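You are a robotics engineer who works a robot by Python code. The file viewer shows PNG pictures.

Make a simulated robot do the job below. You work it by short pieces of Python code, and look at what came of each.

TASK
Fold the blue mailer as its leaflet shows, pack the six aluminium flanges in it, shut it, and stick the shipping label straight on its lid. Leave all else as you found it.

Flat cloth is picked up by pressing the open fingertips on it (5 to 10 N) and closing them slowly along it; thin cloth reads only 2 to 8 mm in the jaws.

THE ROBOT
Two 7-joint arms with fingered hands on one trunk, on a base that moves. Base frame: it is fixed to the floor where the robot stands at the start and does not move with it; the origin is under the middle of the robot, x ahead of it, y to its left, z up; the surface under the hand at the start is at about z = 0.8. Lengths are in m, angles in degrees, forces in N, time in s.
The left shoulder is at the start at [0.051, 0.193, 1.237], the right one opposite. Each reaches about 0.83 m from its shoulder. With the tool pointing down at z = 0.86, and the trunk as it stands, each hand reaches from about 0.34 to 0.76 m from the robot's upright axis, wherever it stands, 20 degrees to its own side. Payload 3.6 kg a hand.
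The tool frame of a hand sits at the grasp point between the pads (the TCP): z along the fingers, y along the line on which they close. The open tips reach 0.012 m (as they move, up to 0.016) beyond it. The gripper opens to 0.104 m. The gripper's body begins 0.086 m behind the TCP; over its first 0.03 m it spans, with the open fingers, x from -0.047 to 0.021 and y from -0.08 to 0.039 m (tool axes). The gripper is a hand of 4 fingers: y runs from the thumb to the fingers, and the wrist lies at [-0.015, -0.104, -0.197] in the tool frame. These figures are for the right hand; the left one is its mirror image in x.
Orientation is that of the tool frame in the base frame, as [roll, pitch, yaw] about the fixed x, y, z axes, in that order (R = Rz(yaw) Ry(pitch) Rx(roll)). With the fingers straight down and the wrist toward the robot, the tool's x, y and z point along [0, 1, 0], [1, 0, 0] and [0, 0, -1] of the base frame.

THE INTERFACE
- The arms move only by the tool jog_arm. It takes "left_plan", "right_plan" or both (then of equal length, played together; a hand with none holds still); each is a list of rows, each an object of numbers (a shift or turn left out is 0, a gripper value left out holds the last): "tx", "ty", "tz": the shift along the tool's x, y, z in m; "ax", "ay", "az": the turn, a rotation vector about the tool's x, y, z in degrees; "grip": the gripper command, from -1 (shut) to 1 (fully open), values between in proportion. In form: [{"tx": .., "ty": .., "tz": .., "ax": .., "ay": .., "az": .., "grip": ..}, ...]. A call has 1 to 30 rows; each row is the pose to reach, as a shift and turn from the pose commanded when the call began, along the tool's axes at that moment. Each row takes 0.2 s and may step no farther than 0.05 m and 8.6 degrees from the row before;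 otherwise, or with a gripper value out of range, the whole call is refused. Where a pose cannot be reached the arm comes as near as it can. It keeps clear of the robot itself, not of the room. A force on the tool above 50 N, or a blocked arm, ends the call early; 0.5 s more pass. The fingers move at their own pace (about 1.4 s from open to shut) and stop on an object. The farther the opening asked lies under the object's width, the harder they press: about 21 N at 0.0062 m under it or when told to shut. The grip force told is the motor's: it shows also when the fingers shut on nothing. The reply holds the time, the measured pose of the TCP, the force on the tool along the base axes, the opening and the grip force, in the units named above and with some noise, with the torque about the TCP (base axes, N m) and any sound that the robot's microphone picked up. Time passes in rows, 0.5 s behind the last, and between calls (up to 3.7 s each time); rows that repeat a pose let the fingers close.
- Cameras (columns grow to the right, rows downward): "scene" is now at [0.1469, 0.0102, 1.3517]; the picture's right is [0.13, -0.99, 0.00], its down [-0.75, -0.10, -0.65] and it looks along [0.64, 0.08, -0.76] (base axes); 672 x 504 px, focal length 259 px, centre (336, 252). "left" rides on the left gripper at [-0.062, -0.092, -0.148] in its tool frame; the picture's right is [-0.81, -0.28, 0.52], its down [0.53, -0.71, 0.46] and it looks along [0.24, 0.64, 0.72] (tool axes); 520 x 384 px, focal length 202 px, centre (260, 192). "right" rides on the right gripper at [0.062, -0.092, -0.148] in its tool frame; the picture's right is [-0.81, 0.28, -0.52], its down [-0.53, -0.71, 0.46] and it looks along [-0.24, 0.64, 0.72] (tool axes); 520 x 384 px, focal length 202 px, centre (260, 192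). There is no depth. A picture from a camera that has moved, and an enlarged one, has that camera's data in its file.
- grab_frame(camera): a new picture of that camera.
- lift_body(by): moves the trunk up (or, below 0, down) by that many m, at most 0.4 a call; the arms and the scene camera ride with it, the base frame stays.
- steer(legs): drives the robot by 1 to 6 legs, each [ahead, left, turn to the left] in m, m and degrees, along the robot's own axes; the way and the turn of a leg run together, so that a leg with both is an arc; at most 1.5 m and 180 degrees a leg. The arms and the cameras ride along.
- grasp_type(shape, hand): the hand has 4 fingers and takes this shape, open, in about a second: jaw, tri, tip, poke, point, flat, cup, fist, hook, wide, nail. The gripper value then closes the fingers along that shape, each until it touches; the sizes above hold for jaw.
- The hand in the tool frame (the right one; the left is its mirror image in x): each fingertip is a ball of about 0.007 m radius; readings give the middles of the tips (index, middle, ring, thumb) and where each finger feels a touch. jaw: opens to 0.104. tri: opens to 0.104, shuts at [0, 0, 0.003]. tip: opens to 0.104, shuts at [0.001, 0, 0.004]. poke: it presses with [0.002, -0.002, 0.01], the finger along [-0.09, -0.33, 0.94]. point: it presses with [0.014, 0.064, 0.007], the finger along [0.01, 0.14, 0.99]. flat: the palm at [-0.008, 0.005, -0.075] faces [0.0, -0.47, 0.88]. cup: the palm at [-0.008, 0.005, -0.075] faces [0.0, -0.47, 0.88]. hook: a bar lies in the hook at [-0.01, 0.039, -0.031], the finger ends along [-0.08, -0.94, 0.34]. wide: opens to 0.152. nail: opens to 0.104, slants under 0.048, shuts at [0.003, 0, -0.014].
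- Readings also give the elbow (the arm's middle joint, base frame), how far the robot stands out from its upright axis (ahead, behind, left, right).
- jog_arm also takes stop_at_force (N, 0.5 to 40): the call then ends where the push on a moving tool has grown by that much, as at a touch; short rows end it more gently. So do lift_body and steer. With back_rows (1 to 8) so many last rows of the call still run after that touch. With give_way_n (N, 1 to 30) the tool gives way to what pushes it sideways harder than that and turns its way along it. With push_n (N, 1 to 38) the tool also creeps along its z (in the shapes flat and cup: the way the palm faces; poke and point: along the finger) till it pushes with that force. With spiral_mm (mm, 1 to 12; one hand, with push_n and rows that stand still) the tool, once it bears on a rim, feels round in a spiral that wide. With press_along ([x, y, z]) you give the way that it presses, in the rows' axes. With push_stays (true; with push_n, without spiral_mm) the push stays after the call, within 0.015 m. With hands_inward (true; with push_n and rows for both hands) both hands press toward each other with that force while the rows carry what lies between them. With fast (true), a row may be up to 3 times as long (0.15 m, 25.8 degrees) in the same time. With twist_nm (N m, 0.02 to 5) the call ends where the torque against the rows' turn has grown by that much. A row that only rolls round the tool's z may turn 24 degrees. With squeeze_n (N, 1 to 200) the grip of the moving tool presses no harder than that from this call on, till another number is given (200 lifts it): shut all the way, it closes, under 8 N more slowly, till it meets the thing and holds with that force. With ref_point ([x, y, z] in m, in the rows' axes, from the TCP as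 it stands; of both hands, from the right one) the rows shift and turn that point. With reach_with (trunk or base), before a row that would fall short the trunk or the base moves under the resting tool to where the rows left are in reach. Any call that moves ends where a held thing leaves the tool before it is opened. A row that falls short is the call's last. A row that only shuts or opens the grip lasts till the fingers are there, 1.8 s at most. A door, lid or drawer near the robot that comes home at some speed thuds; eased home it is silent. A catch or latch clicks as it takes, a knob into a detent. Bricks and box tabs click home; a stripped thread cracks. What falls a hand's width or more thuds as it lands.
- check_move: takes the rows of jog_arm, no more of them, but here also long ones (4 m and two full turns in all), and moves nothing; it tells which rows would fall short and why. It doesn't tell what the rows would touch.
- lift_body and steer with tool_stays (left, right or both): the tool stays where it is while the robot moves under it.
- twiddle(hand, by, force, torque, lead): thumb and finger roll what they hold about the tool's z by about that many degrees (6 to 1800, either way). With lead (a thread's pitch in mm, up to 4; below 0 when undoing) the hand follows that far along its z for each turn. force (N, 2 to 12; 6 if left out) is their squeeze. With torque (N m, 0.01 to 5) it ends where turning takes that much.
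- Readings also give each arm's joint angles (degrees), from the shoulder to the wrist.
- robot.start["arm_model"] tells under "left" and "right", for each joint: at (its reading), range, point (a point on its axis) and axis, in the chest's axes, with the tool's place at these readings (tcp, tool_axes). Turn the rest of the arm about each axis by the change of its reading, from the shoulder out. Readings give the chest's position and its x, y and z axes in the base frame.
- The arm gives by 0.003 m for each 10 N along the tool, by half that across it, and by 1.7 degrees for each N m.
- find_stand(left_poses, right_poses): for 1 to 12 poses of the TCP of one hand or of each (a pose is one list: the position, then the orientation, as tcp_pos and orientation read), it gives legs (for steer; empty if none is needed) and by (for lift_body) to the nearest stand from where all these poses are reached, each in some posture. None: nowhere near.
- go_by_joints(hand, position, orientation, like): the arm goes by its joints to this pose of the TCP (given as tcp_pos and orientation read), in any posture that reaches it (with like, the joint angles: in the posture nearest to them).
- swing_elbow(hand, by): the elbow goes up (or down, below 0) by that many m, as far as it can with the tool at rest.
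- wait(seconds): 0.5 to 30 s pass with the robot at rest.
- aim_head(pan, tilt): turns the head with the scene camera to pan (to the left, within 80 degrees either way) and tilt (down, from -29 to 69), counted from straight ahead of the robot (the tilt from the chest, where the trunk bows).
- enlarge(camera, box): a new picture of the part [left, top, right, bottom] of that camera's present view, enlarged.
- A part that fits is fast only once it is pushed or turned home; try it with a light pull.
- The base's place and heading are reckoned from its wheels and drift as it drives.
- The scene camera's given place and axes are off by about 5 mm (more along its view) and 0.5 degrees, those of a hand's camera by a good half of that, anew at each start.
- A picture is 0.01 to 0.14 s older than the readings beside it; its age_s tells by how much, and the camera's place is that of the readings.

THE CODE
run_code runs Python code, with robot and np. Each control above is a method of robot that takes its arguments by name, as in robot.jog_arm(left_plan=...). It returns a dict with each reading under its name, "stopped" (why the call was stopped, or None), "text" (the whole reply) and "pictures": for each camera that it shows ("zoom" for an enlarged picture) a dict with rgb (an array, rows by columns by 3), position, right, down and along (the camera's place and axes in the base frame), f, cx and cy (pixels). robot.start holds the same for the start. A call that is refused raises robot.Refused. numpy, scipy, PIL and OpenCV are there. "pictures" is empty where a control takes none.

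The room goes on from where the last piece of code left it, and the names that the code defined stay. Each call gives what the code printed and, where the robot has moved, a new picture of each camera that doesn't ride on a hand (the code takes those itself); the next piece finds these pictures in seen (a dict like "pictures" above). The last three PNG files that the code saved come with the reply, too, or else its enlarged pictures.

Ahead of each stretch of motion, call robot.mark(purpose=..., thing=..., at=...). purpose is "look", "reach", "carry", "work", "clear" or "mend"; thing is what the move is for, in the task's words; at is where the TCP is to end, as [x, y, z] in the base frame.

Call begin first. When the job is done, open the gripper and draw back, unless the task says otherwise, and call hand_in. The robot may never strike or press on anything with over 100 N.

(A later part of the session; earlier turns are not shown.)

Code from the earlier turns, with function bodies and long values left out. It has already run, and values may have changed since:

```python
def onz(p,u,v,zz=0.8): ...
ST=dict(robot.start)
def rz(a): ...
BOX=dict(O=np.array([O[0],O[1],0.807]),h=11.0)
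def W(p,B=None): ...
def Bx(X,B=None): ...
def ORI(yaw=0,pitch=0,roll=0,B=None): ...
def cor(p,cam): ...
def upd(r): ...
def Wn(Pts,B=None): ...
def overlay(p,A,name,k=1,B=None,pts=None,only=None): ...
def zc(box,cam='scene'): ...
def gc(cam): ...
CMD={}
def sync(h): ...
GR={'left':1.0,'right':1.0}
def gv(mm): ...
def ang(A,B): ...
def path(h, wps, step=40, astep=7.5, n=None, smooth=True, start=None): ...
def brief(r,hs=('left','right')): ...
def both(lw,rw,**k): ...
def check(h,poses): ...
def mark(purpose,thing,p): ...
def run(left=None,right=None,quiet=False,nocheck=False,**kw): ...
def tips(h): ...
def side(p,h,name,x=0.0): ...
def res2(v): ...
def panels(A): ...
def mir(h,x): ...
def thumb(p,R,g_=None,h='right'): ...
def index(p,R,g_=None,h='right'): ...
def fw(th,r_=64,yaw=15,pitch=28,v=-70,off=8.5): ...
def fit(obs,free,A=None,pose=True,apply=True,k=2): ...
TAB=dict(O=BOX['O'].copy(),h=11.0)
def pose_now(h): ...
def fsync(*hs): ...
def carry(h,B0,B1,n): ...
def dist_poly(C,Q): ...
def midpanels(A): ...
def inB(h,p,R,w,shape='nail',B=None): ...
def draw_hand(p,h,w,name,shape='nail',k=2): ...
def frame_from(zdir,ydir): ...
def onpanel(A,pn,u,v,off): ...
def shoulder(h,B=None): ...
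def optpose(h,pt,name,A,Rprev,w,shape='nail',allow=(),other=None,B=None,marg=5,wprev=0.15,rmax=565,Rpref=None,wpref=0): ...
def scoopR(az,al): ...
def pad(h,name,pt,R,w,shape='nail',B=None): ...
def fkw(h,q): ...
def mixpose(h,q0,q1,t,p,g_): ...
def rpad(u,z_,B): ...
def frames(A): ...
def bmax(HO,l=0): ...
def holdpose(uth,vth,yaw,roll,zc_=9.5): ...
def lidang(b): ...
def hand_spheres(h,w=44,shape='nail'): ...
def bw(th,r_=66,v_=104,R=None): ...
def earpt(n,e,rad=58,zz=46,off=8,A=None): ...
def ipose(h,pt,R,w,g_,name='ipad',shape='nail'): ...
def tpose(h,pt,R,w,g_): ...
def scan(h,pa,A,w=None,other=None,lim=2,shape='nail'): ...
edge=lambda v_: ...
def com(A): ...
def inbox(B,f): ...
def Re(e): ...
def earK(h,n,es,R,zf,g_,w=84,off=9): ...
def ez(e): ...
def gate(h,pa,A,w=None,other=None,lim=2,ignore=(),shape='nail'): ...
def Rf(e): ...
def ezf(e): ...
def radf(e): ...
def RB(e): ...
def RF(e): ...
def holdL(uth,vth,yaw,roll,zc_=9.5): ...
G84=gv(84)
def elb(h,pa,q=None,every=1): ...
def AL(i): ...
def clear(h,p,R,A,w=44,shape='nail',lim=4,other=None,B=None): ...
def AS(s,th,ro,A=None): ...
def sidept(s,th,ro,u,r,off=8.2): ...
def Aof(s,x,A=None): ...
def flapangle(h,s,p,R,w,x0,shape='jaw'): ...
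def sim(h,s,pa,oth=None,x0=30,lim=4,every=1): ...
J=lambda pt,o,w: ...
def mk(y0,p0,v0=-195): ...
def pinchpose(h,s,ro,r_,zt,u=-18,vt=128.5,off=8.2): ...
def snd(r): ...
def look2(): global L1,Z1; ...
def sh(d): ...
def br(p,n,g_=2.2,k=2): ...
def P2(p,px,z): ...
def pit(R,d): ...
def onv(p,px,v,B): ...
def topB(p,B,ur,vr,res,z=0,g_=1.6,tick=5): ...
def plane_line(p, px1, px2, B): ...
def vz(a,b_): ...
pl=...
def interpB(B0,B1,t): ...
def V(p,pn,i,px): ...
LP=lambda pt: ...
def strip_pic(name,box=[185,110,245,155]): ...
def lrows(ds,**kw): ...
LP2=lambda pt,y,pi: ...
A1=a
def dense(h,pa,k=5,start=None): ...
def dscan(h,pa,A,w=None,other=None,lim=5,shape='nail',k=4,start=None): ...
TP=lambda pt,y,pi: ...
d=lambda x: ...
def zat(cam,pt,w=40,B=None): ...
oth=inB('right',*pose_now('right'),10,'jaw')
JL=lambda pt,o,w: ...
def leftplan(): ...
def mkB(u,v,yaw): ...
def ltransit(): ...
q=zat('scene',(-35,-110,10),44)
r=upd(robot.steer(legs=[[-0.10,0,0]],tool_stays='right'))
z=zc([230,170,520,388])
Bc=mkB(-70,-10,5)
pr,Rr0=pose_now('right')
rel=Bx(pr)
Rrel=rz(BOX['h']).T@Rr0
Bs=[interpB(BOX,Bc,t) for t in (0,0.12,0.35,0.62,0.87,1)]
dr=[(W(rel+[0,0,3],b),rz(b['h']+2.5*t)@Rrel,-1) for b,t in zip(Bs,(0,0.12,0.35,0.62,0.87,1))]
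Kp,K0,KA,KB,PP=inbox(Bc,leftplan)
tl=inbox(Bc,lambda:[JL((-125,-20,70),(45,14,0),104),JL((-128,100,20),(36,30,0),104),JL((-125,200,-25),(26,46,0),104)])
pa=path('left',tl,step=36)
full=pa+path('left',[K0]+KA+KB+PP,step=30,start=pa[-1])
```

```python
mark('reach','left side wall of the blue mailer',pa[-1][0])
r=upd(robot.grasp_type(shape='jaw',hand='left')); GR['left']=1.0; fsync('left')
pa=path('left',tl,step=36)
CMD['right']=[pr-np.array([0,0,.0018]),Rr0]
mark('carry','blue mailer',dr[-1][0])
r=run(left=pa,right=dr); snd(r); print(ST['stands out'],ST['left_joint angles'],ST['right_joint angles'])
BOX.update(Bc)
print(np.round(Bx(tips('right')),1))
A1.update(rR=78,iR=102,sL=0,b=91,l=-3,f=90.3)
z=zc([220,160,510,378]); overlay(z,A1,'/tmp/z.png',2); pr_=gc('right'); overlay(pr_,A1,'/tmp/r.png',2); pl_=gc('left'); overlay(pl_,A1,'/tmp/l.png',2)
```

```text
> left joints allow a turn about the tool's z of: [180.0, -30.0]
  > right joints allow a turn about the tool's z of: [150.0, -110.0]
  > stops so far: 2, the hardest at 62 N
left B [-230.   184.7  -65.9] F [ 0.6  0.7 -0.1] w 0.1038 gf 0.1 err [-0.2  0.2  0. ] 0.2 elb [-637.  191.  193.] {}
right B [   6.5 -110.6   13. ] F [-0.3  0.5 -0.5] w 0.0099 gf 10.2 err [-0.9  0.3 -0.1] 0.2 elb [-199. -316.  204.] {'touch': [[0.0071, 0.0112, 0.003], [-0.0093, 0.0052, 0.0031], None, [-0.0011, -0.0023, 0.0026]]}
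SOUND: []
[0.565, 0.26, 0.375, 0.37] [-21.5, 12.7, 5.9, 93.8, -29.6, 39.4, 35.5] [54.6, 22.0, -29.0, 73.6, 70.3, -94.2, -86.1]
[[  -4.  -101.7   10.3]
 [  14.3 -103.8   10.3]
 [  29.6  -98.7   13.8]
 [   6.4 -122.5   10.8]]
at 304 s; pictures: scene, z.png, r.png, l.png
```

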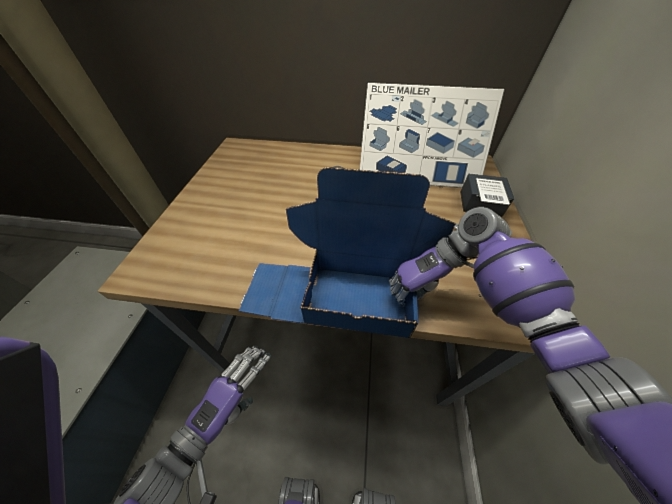

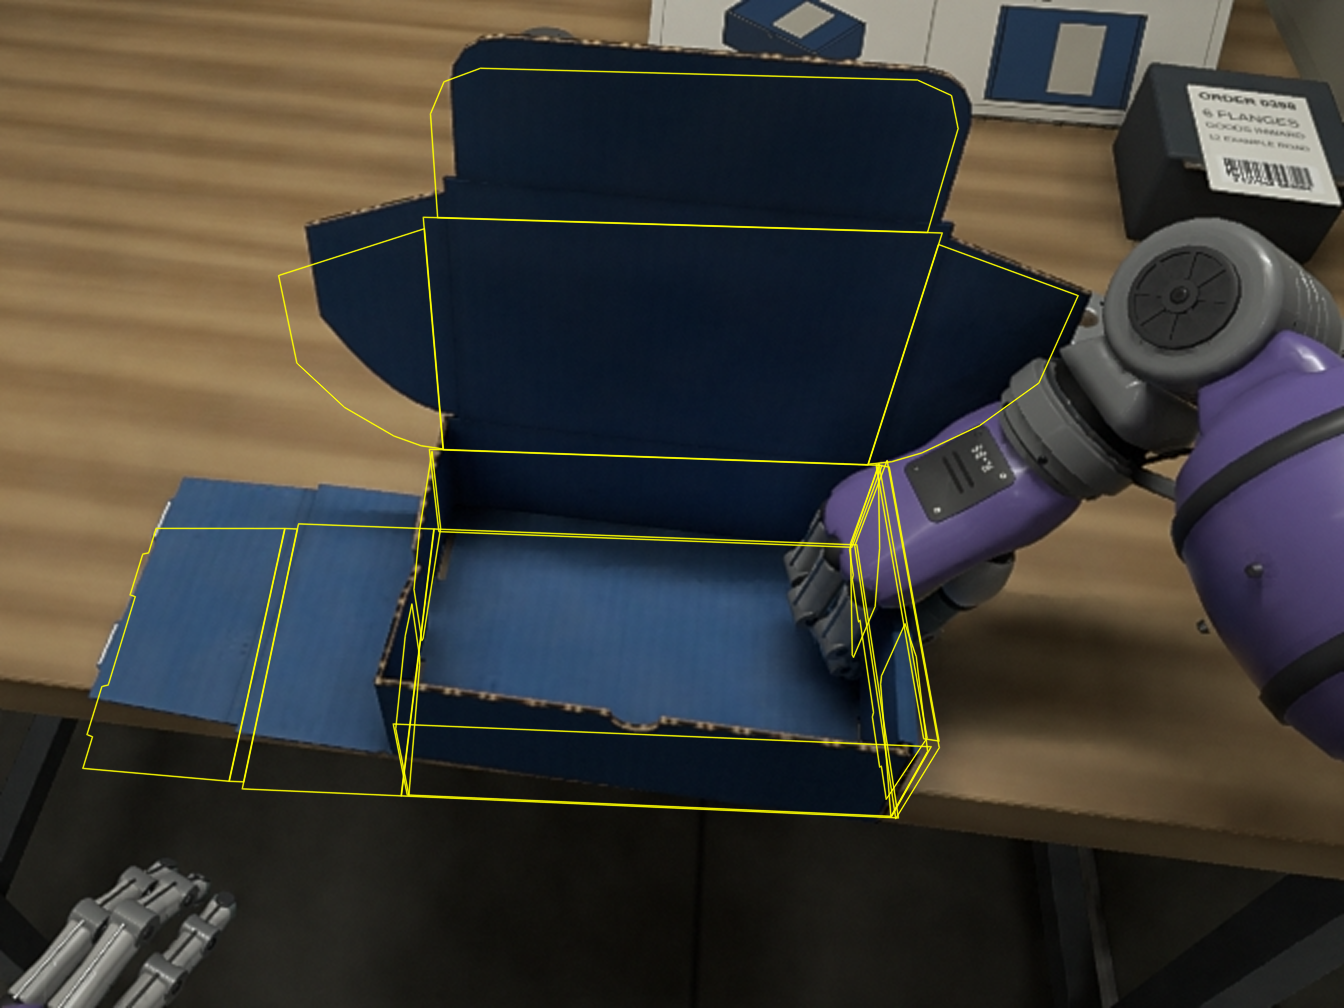

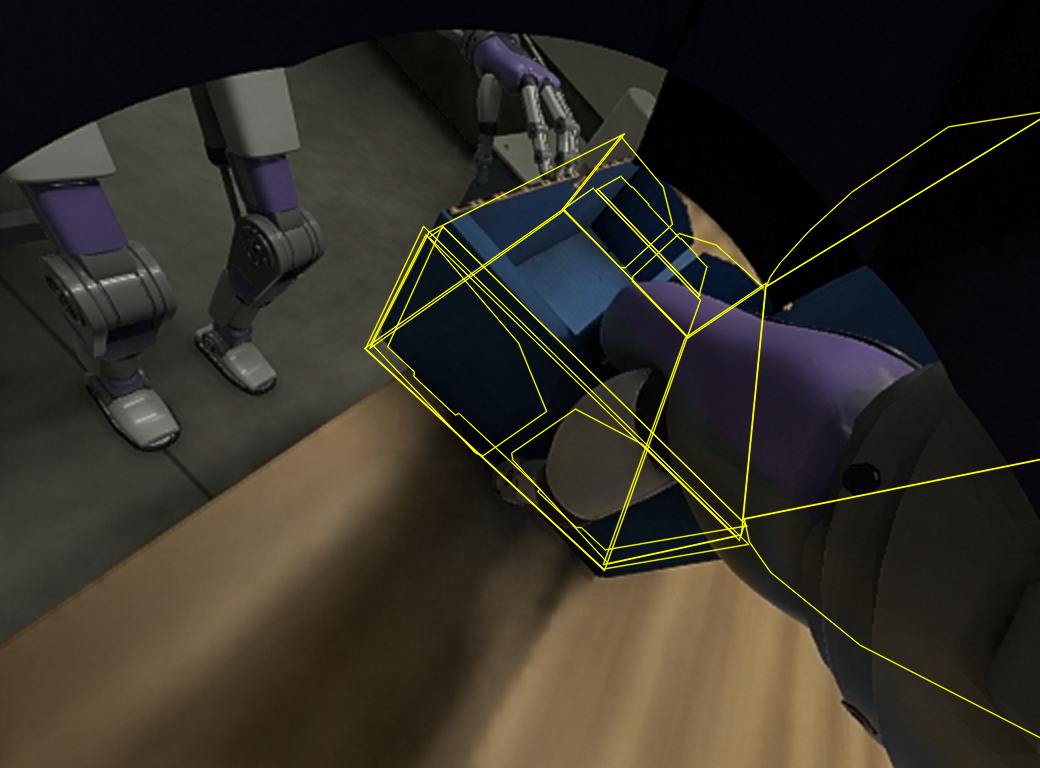

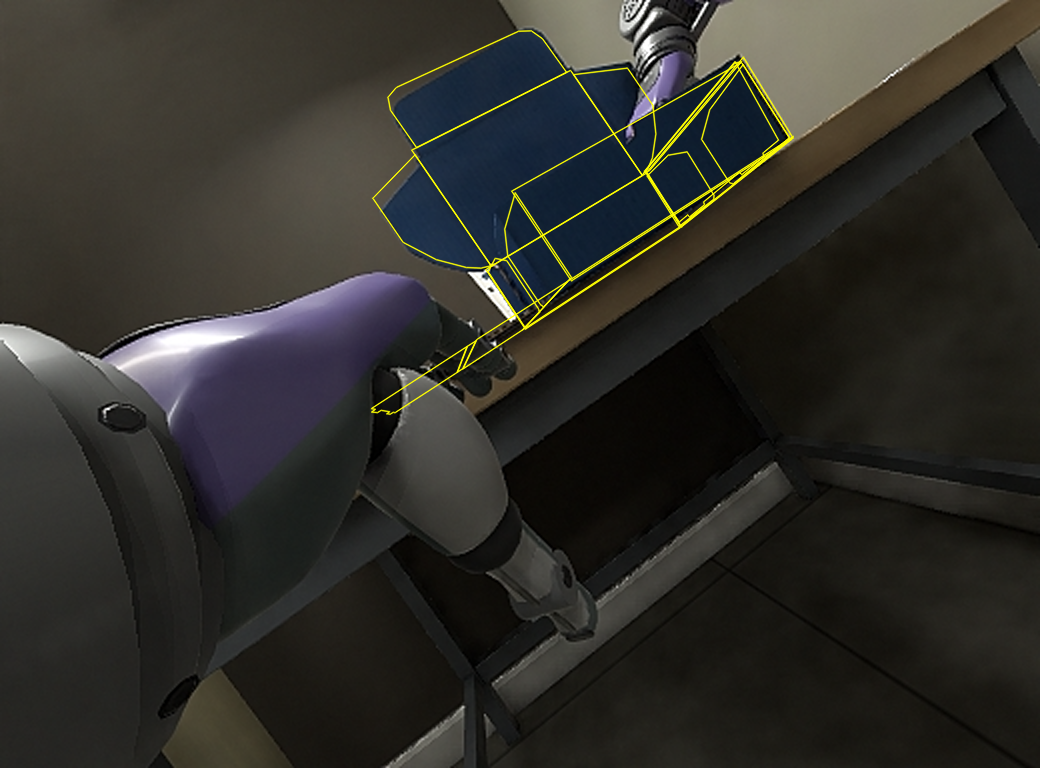

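```python
obs=[V(z,'sL',2,(319,485)),V(z,'sL',1,(235,731)),V(z,'iL',10,(182,477)),V(z,'iL',1,(89,696)),V(z,'l',2,(444,177)),V(z,'l',1,(952,224)),V(z,'f',2,(377,683)),V(z,'sR',1,(925,752)),V(z,'sR',0,(893,817)),V(z,'b',2,(444,414)),
     V(pr_,'sR',1,(441,213)),V(pr_,'sR',0,(378,339)),V(pr_,'sR',3,(604,576))]
B,a=fit(obs,['f','b','l','sR','sL'],A=A1,apply=False); print(Bx(B['O'],TAB)); BOX.update(B); A1.update(l=a['l']+a['b']-91)
print(np.round(Bx(tips('right')),1))
# table edge as seen now
for px in((20,684),(1000,800),(1330,840)): print(np.round(Bx(onz(z,px[0]/2,px[1]/2,0.8007),TAB),1))
```

```text
shift [9.9 0.9 0. ] h 10.91 {'f': np.float64(89.0), 'b': np.float64(88.1), 'l': np.float64(-1.3), 'sR': np.float64(88.5), 'sL': np.float64(1.7)} res mm [-0.7 -0.7  1.8  1.  -1.1 -0.6 -0.5  1.3  1.1  0.7  1.1 -0.6  2.1  0.5 -1.2 -1.8 -7.   0.6  1.3  0.3 -1.6  2.  -0.   0.2 -2.4  1. ]
[-60.2624  -8.2136   0.    ]
[[  -4.6 -103.5   10.3]
 [  13.8 -103.9   10.3]
 [  28.5  -97.5   13.8]
 [   7.6 -123.2   10.8]]
[-124.3  306.1   -2.3]
[-120.7 -183.4   -2.3]
[-120.1 -334.3   -2.3]
at 304 s; pictures: none, as the robot has not moved
```

```python
fsync('right'); p,R=CMD['right']
wp=[(W((7,-113,22)),ORI(102,0,0),gv(40)),(W((4,-110,70)),ORI(90,0,0),gv(50)),(W((-2,-95,112)),ORI(72,0,-2),gv(70)),(W((0,-58,112)),ORI(54,0,-4),gv(84))]
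pa=[(p+[0,0,.002],R,gv(22)),(p+[0,0,.004],R,gv(34))]+path('right',wp,step=30,start=(p+[0,0,.004],R,gv(34)))
dscan('right',pa[1:],A1,None,None,7,'jaw',start=pa[0]); print(check('right',pa))
mark('clear','right inner wall of the blue mailer',pa[-1][0])
r=run(right=pa,squeeze_n=200); snd(r); print(ST['stands out'])
r=upd(robot.grasp_type(shape='nail',hand='right')); GR['right']=1.0; fsync('right')
z=zc([220,160,510,378]); overlay(z,A1,'/tmp/z.png',2); pr_=gc('right'); br(pr_,'/tmp/r.png',2.5,2)
```

```text
right 9 rows {'midpad/base': (6, -0.75), 'ipad/base': (5, -0.75), 'midpad/eBR': (7, -0.75), 'ipad/eBR': (6, -0.75), 'wrist/wR': (-6, -0.75), 'cuff/wR': (-2, -0.75), 'ipad/iR': (4, -0.75)}
every row is in reach
  > right joints allow a turn about the tool's z of: [120.0, -190.0]
  > stops so far: 2, the hardest at 62 N
right B [  0.8 -57.6 110.5] F [ 0.6  1.2 -0.7] w 0.0839 gf 0.0 err [ 0.8  0.4 -1.5] 0.4 elb [-274. -282.  170.] {}
SOUND: []
[0.527, 0.26, 0.374, 0.355]
at 307 s; pictures: scene, z.png, r.png
```

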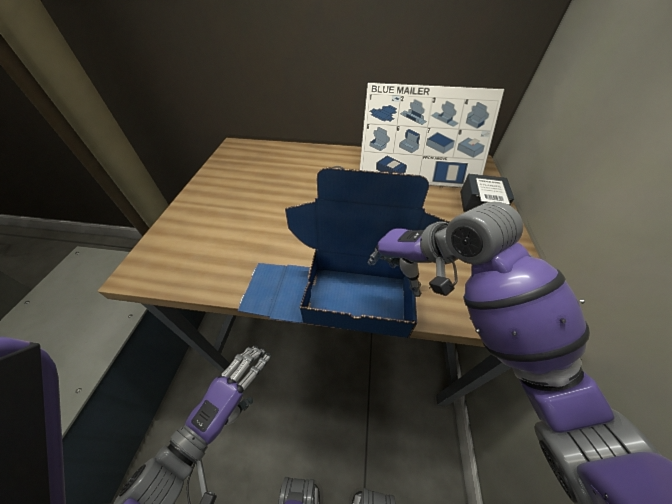

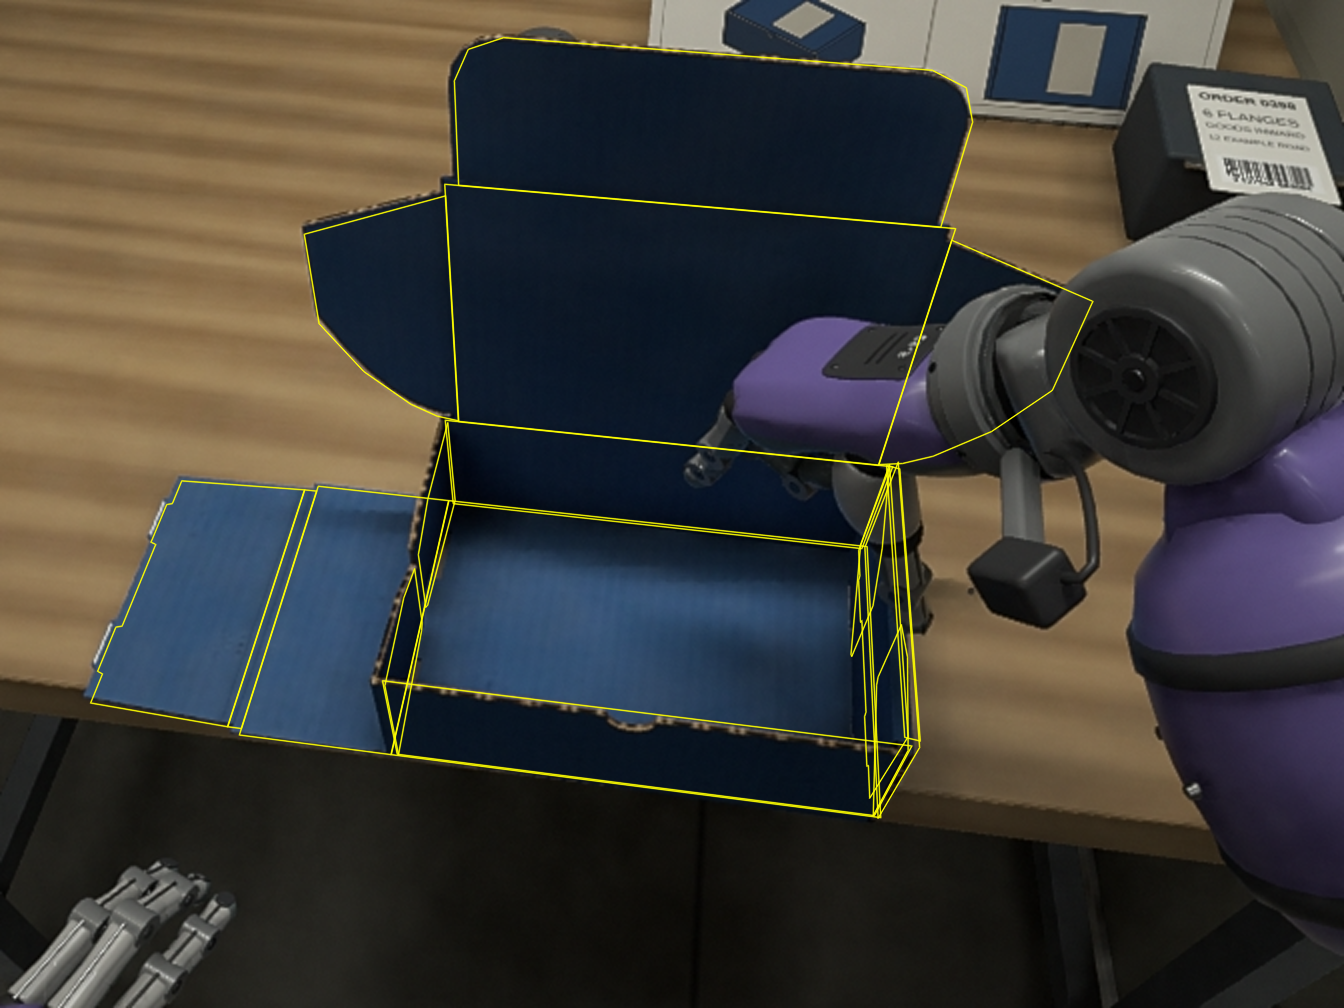

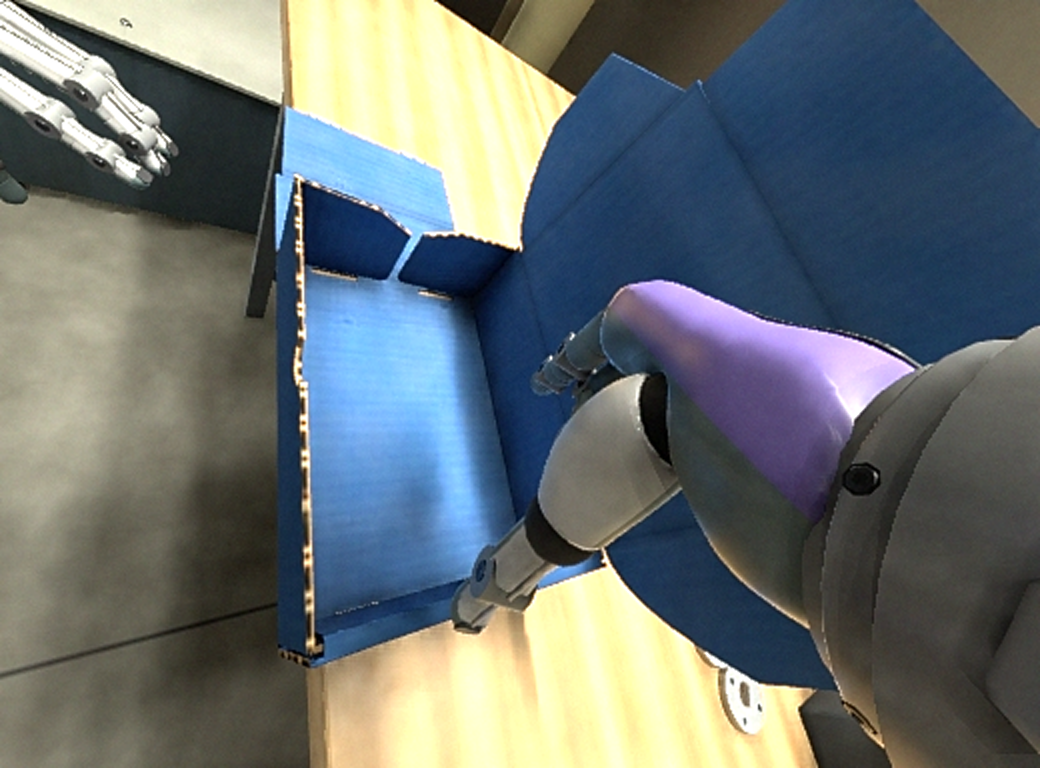

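```python
q=zc([135,285,215,345],'right'); br(q,'/tmp/q.png',3,2)
q2=zc([385,265,435,345]); br(q2,'/tmp/q2.png',3.5,2)
q3=zc([185,100,275,165],'right'); br(q3,'/tmp/q3.png',3,2)
```

```text
at 307 s; pictures: q.png, q2.png, q3.png
```

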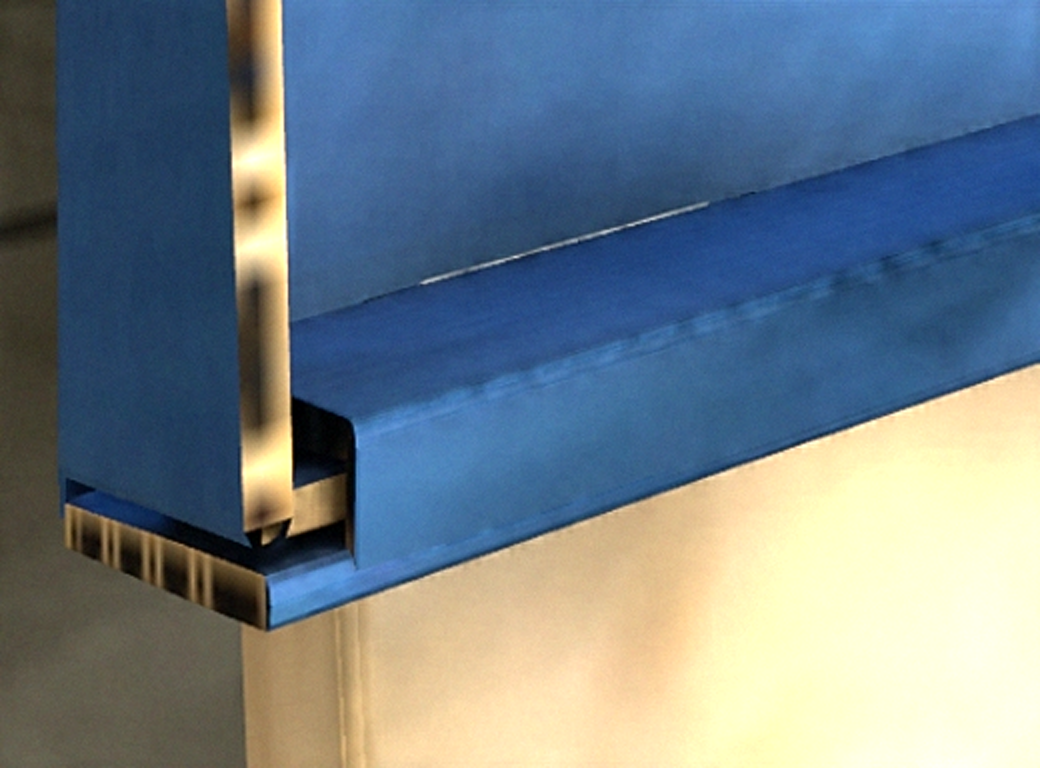

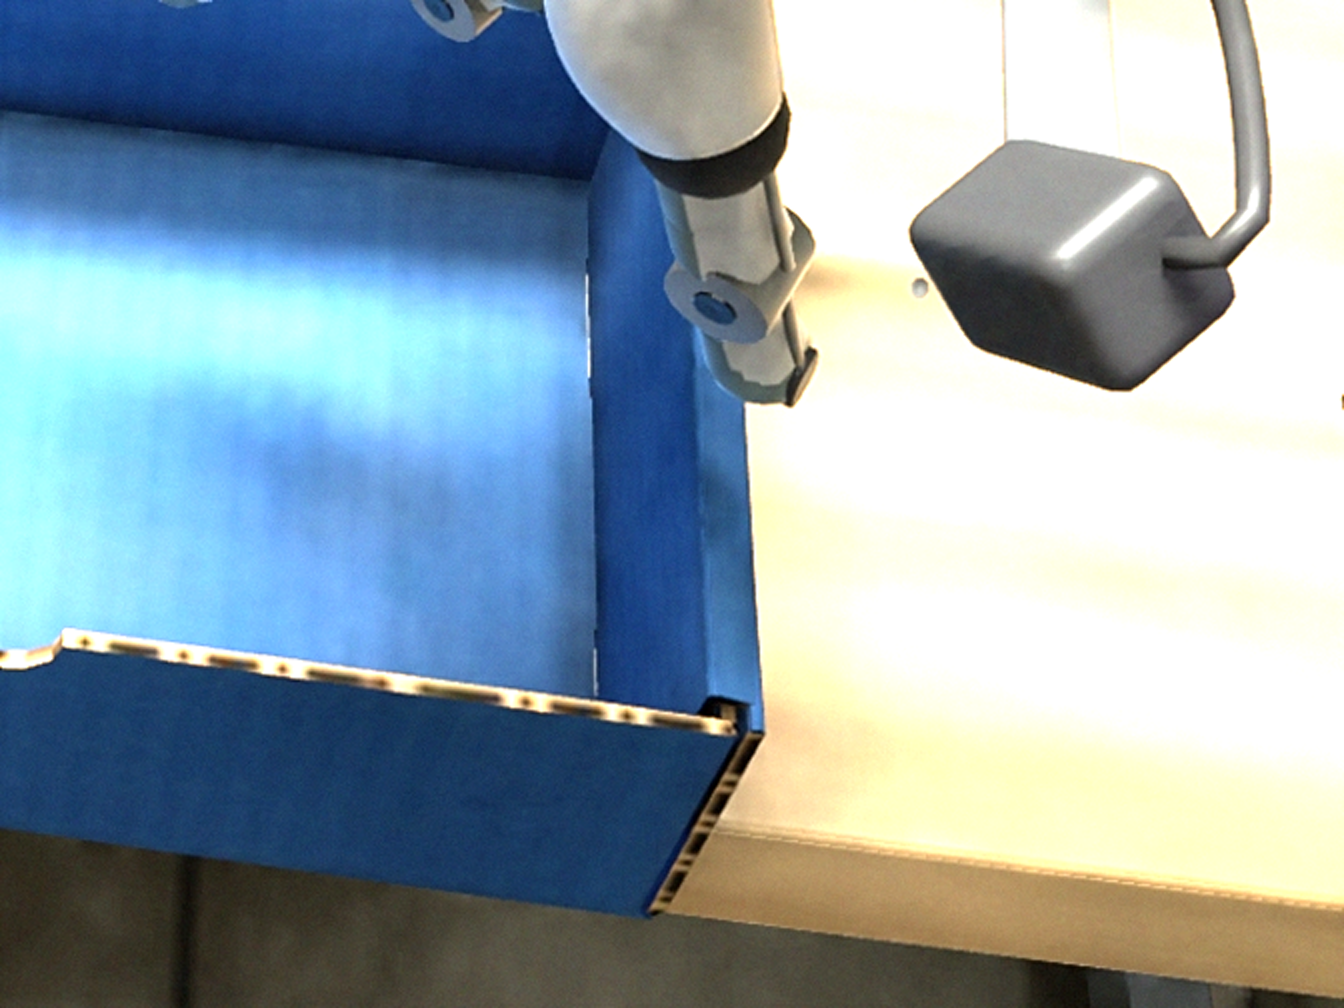

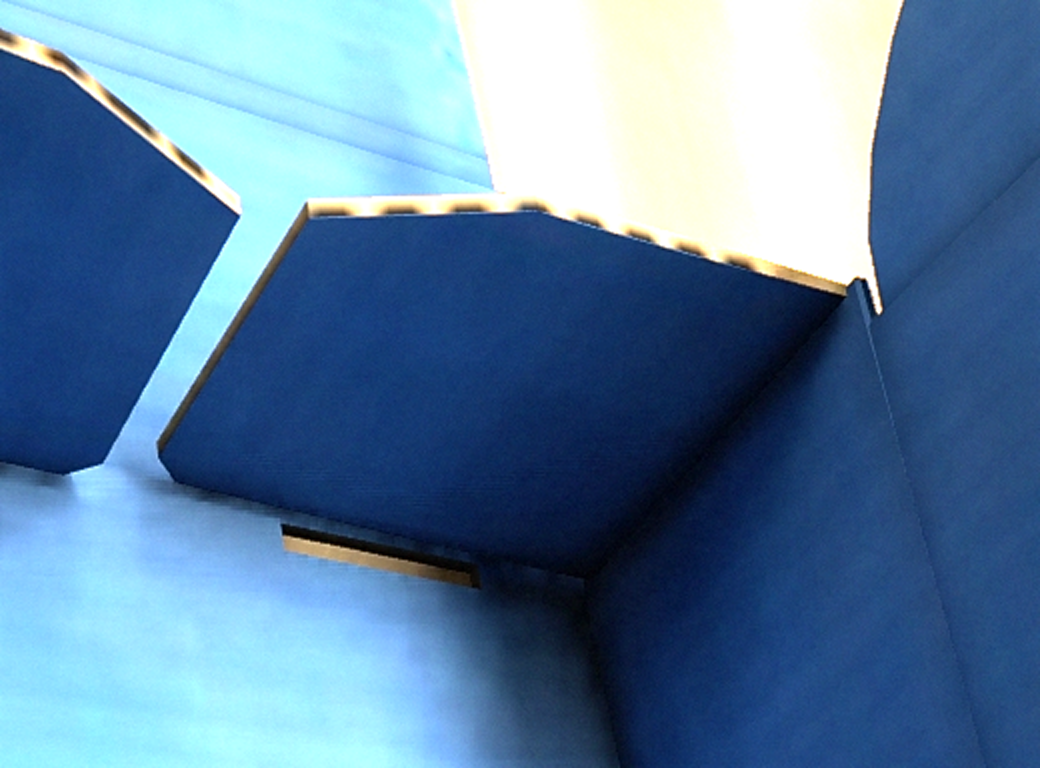

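```python
z=zc([220,160,510,378])
obs=[V(z,'sL',2,(315,484)),V(z,'sL',1,(231,731)),V(z,'iL',10,(178,476)),V(z,'iL',1,(85,695)),V(z,'f',2,(373,680)),V(z,'sR',1,(916,749)),V(z,'sR',0,(881,818)),V(z,'b',2,(441,414)),
     V(pr_,'sR',1,(309,664)),V(pr_,'sR',0,(279,651)),V(pr_,'f',2,(297,177)),V(pr_,'sL',2,(442,171)),V(pr_,'iL',1,(286,106)),V(pr_,'sL',1,(276,174)),V(pr_,'b',2,(520,246))]
B,a=fit(obs,['f','b','sR','sL'],A=A1,apply=False); print(Bx(B['O'],TAB)); BOX.update(B)
pH,RH=holdpose(-28,-82,50,-4,7)
pa=path('right',[(pH+[0,0,.07],RH,G84),(pH+[0,0,.005],RH,G84)],step=30)
dscan('right',pa,A1,None,None,8); print(check('right',pa))
Bc=mkB(-67,-6,5.5)
rel=Bx(pH); Rrel=rz(BOX['h']).T@RH
dr=[(W(rel,b),rz(b['h'])@Rrel,G84) for b in[interpB(BOX,Bc,t) for t in (0,0,0.15,0.45,0.8,1,1)]]
print(np.round(Bx(dr[-1][0]),1),rel)
```

```text
shift [-1.8  3.7  0. ] h 11.85 {'f': np.float64(93.0), 'b': np.float64(84.0), 'sR': np.float64(88.7), 'sL': np.float64(5.8)} res mm [ -4.8   0.1  -0.7   2.9  -7.2  -2.3  -5.6   2.1   1.8   0.2  -0.1  -1.   -3.8  -0.4  -1.7  -1.2   2.8   0.    1.3  -1.7  -0.4   0.8  12.5  50.3  -8.8 -15.1
  -7.1  -6.7  -0.5  -0.7]
[-62.0247  -4.5373   0.    ]
right 4 rows {'tpad/base': (5, 3.0), 'ipad/base': (4, 3.0), 'tpad/table': (7, 3.0), 'ipad/table': (7, 3.0)}
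every row is in reach
[  3.2 -45.2  10.3] [  4.604  -44.3487  10.262 ]
at 307 s; pictures: scene, 896_zoom.png
```

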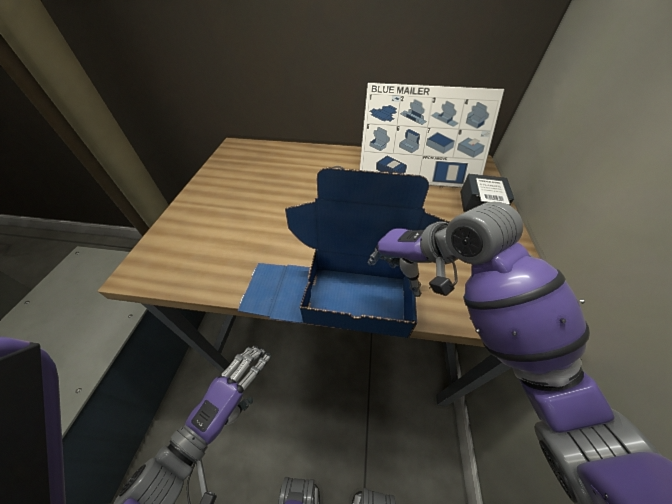

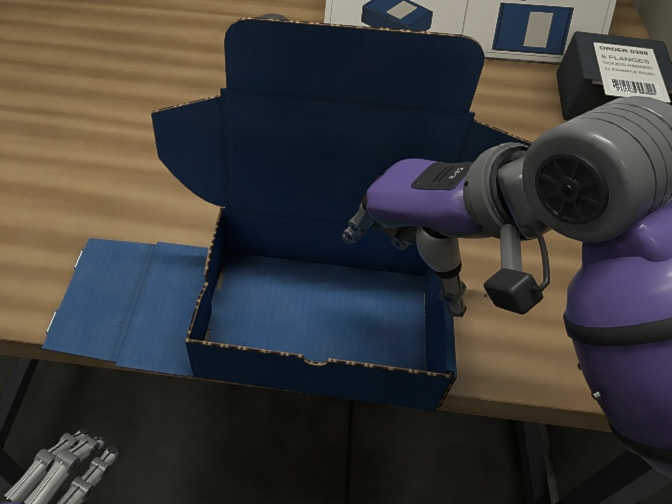

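```python
obs[11]=V(pr_,'iL',10,(442,171))
B,a=fit(obs,['f','b','sR','sL'],A=A1,apply=False); print(Bx(B['O'],TAB)); BOX.update(B)
pH,RH=holdpose(-28,-82,50,-4,7)
pa=path('right',[(pH+[0,0,.07],RH,G84),(pH+[0,0,.004],RH,G84)],step=30)
dscan('right',pa,A1,None,None,8)
rel=Bx(pH); Rrel=rz(BOX['h']).T@RH
mark('reach','floor of the blue mailer',pH)
r=run(right=pa)
dn=(CMD['right'][1].T@np.array([0,0,-1.])).tolist()
dr=[(W(rel,b),rz(b['h'])@Rrel,G84) for b in[interpB(BOX,Bc,t) for t in (0,0,0,0.15,0.45,0.8,1,1)]]
mark('carry','blue mailer',dr[-1][0])
r=run(right=dr,push_n=8,push_stays=True,press_along=dn); print(np.round(Bx(tips('right')),1))
BOX.update(Bc)
z=zc([220,160,510,378]); overlay(z,A1,'/tmp/z.png',2); pr_=gc('right'); overlay(pr_,A1,'/tmp/r.png',2)
```

```text
shift [ 1.7 -1.5  0. ] h 10.38 {'f': np.float64(89.5), 'b': np.float64(88.7), 'sR': np.float64(88.5), 'sL': np.float64(0.8)} res mm [ 0.7 -0.9  1.6 -0.5  0.9 -0.7  0.3  0.4  1.3  0.  -0.3  0.2 -4.3  0.8  1.4  0.1  1.3  0.2 -0.2 -1.8 -0.3  0.3 -1.3 -0.9 -1.1  0.  -0.4  0.1 -0.8  1.5]
[-60.3292  -5.9728   0.    ]
right 4 rows {'tpad/base': (4, 3.0), 'ipad/base': (3, 3.0), 'tpad/table': (6, 3.0), 'ipad/table': (6, 3.0)}
  > right joints allow a turn about the tool's z of: [70.0, -180.0]
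  > stops so far: 2, the hardest at 62 N
right B [  5.3 -44.   13.6] F [1.1 0.1 1.1] w 0.0877 gf 6.0 err [ 0.6  0.3 -0.7] 0.2 elb [-310. -269.  149.] {}
  > right joints allow a turn about the tool's z of: [60.0, -170.0]
  > stops so far: 2, the hardest at 62 N
right B [  2.1 -42.2   8.9] F [-0.8 -0.4  8.9] w 0.0834 gf 0.0 err [-0.2 -0.   2.7] 0.0 elb [-300. -273.  150.] {'touch': [[0.0026, 0.0553, 0.0099], None, None, [0.005, -0.0577, 0.0085]]}
[[ 31.8  -1.3   5.1]
 [  4.1 -50.2  56.5]
 [ 15.5 -60.5  66. ]
 [-28.5 -83.5   6.6]]
at 311 s; pictures: scene, z.png, r.png
```

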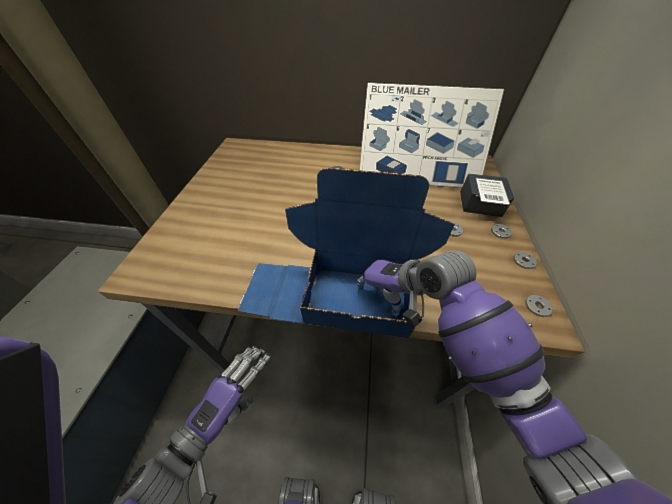

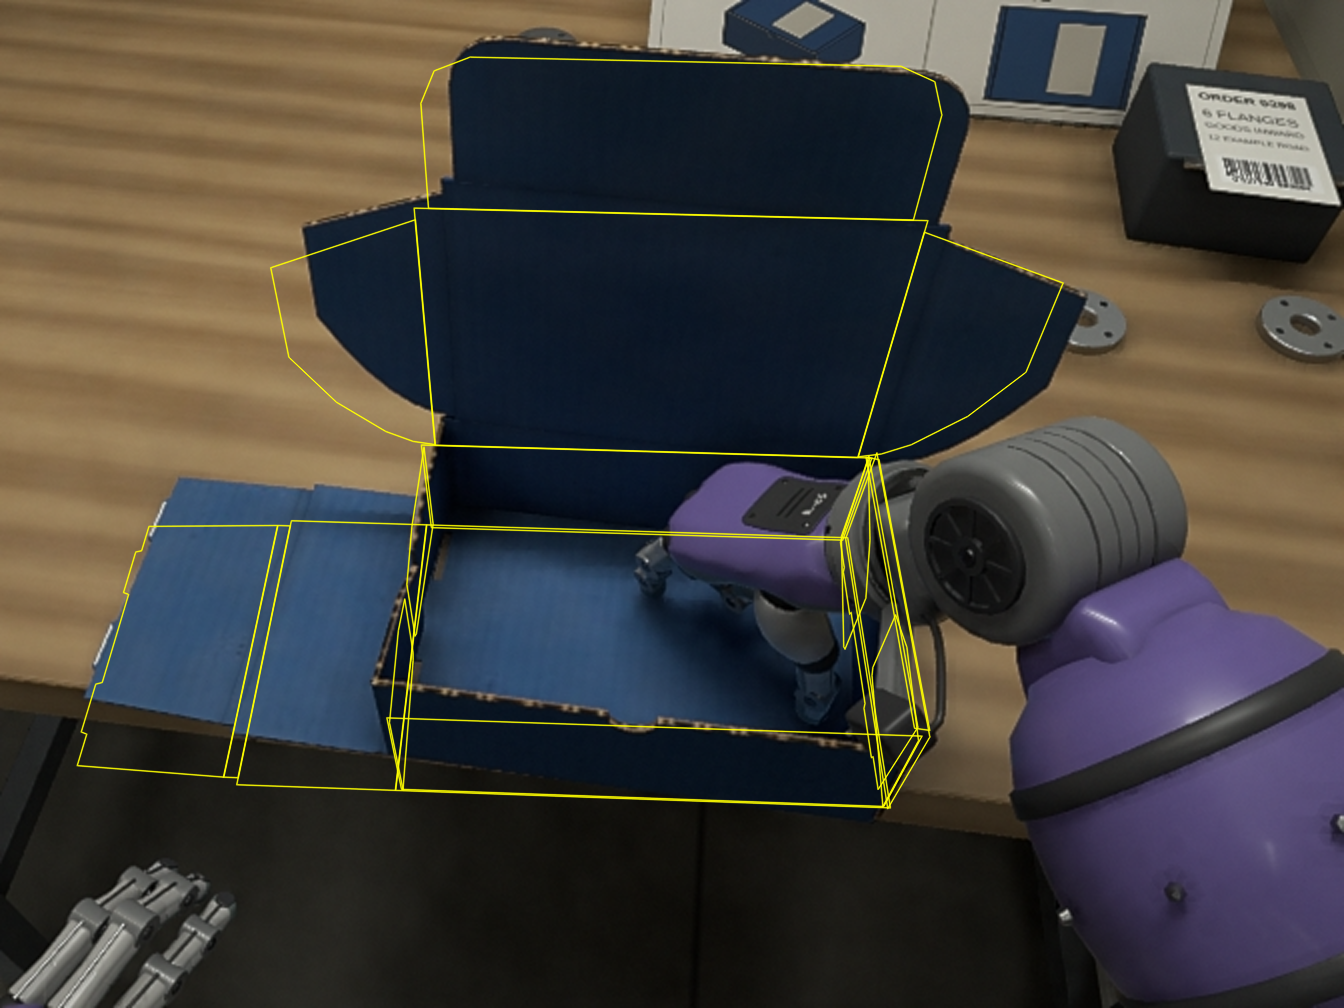

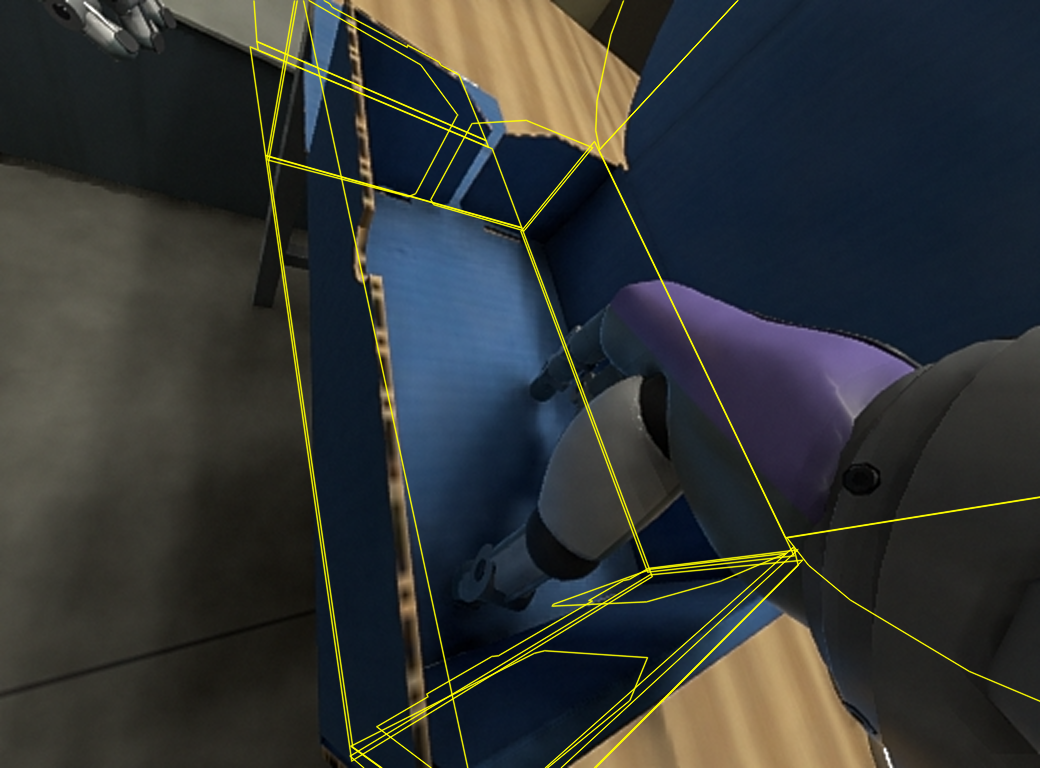

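```python
BOX.update(B); A1.update(sL=0.5)
p,R=pose_now('right'); CMD['right']=[p-np.array([0,0,.0024]),R]
fsync('left')
o=(18,36,0)
wl=[JL((-122,212,12),(22,42,0),104),JL((-75,224,26),o,104),JL((-32,228,20),o,104),JL((-30,228,9),o,104)]
pa=path('left',wl,step=30)
dscan('left',pa,A1,104,None,10,'jaw'); print(check('left',pa))
N,C,Rr=inB('left',pa[-1][0],pa[-1][1],104,'jaw'); print({str(n):C[N==n][0].round().tolist() for n in('ipad','midpad','ringpad','tpad')})
```

```text
left 6 rows {'midpad/iL': (0, 5.0), 'ipad/iL': (1, 5.0), 'ringpad/iL': (4, 5.0), 'midpad/table': (4, 5.0), 'ipad/table': (5, 5.0), 'ringpad/table': (7, 5.0)}
every row is in reach
{'ipad': [-30.0, 228.0, 9.0], 'midpad': [-24.0, 244.0, 8.0], 'ringpad': [-21.0, 261.0, 12.0], 'tpad': [-120.0, 262.0, -61.0]}
at 311 s; pictures: scene
```

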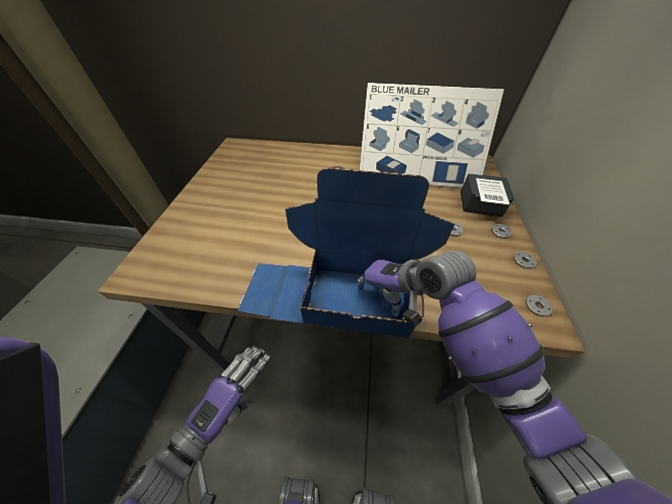

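```python
wl=[JL((-122,212,12),(22,42,0),104),JL((-70,222,26),o,104),JL((-14,226,20),o,104),JL((-12,226,9),o,104)]
pa=path('left',wl,step=30)
res=dscan('left',pa,A1,104,None,10,'jaw')
up=(p+np.array([0,0,.005]),R,G84)
mark('reach','left flap of the blue mailer',pa[-1][0])
r=run(left=pa,right=[up])
dnl=(CMD['left'][1].T@np.array([0,0,-1.])).tolist()
pb=[JL((-12-d_,226-0.12*d_,8),o,104) for d_ in(0,0,4,12,21,27,29)]
mark('carry','blue mailer',pb[-1][0])
r=run(left=pb,push_n=4,press_along=dnl); print(np.round(Bx(tips('left')),1)); brief(r,['right'])
z=zc([220,160,510,378]); overlay(z,A1,'/tmp/z.png',2,B=Bc); pr_=gc('right'); overlay(pr_,A1,'/tmp/r.png',2,B=Bc)
```

```text
left 6 rows {'midpad/iL': (0, 5.0), 'ipad/iL': (1, 5.0), 'ringpad/iL': (4, 5.0), 'midpad/table': (4, 5.0), 'ipad/table': (5, 5.0), 'ringpad/table': (7, 5.0)}
  > left joints allow a turn about the tool's z of: [240.0, -60.0]
  > right joints allow a turn about the tool's z of: [70.0, -170.0]
  > stops so far: 2, the hardest at 62 N
left B [-55.5 248.5 -24. ] F [-0.8  0.5 -0.3] w 0.1038 gf 0.0 err [ 1.   1.8 -0.1] 0.3 elb [-500.  372.  195.] {}
right B [  3.4 -44.6  12. ] F [0.1 0.2 0.3] w 0.0849 gf 0.2 err [ 1.4 -1.4 -3.1] 0.4 elb [-297. -276.  153.] {}
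  > left joints allow a turn about the tool's z of: [230.0, -60.0]
  > stops so far: 2, the hardest at 62 N
left B [-83.5 243.8 -27.8] F [2.4 0.2 3.8] w 0.1018 gf 0.1 err [0.2 0.1 0.8] 0.0 elb [-524.  357.  198.] {'touch': [[-0.0066, 0.0565, 0.0069], [0.0109, 0.057, 0.008], None, None]}
[[ -38.3  223.4    4.8]
 [ -32.   238.8    5. ]
 [ -29.6  255.1    7.3]
 [-128.3  257.7  -65. ]]
  > left joints allow a turn about the tool's z of: [230.0, -60.0]
  > stops so far: 2, the hardest at 62 N
right B [  3.4 -44.8  11.7] F [-0.1 -0.9 -0.8] w 0.0849 gf 0.0 err [ 1.3 -1.6 -3.4] 0.4 elb [-297. -276.  153.] {}
at 314 s; pictures: scene, z.png, r.png
```

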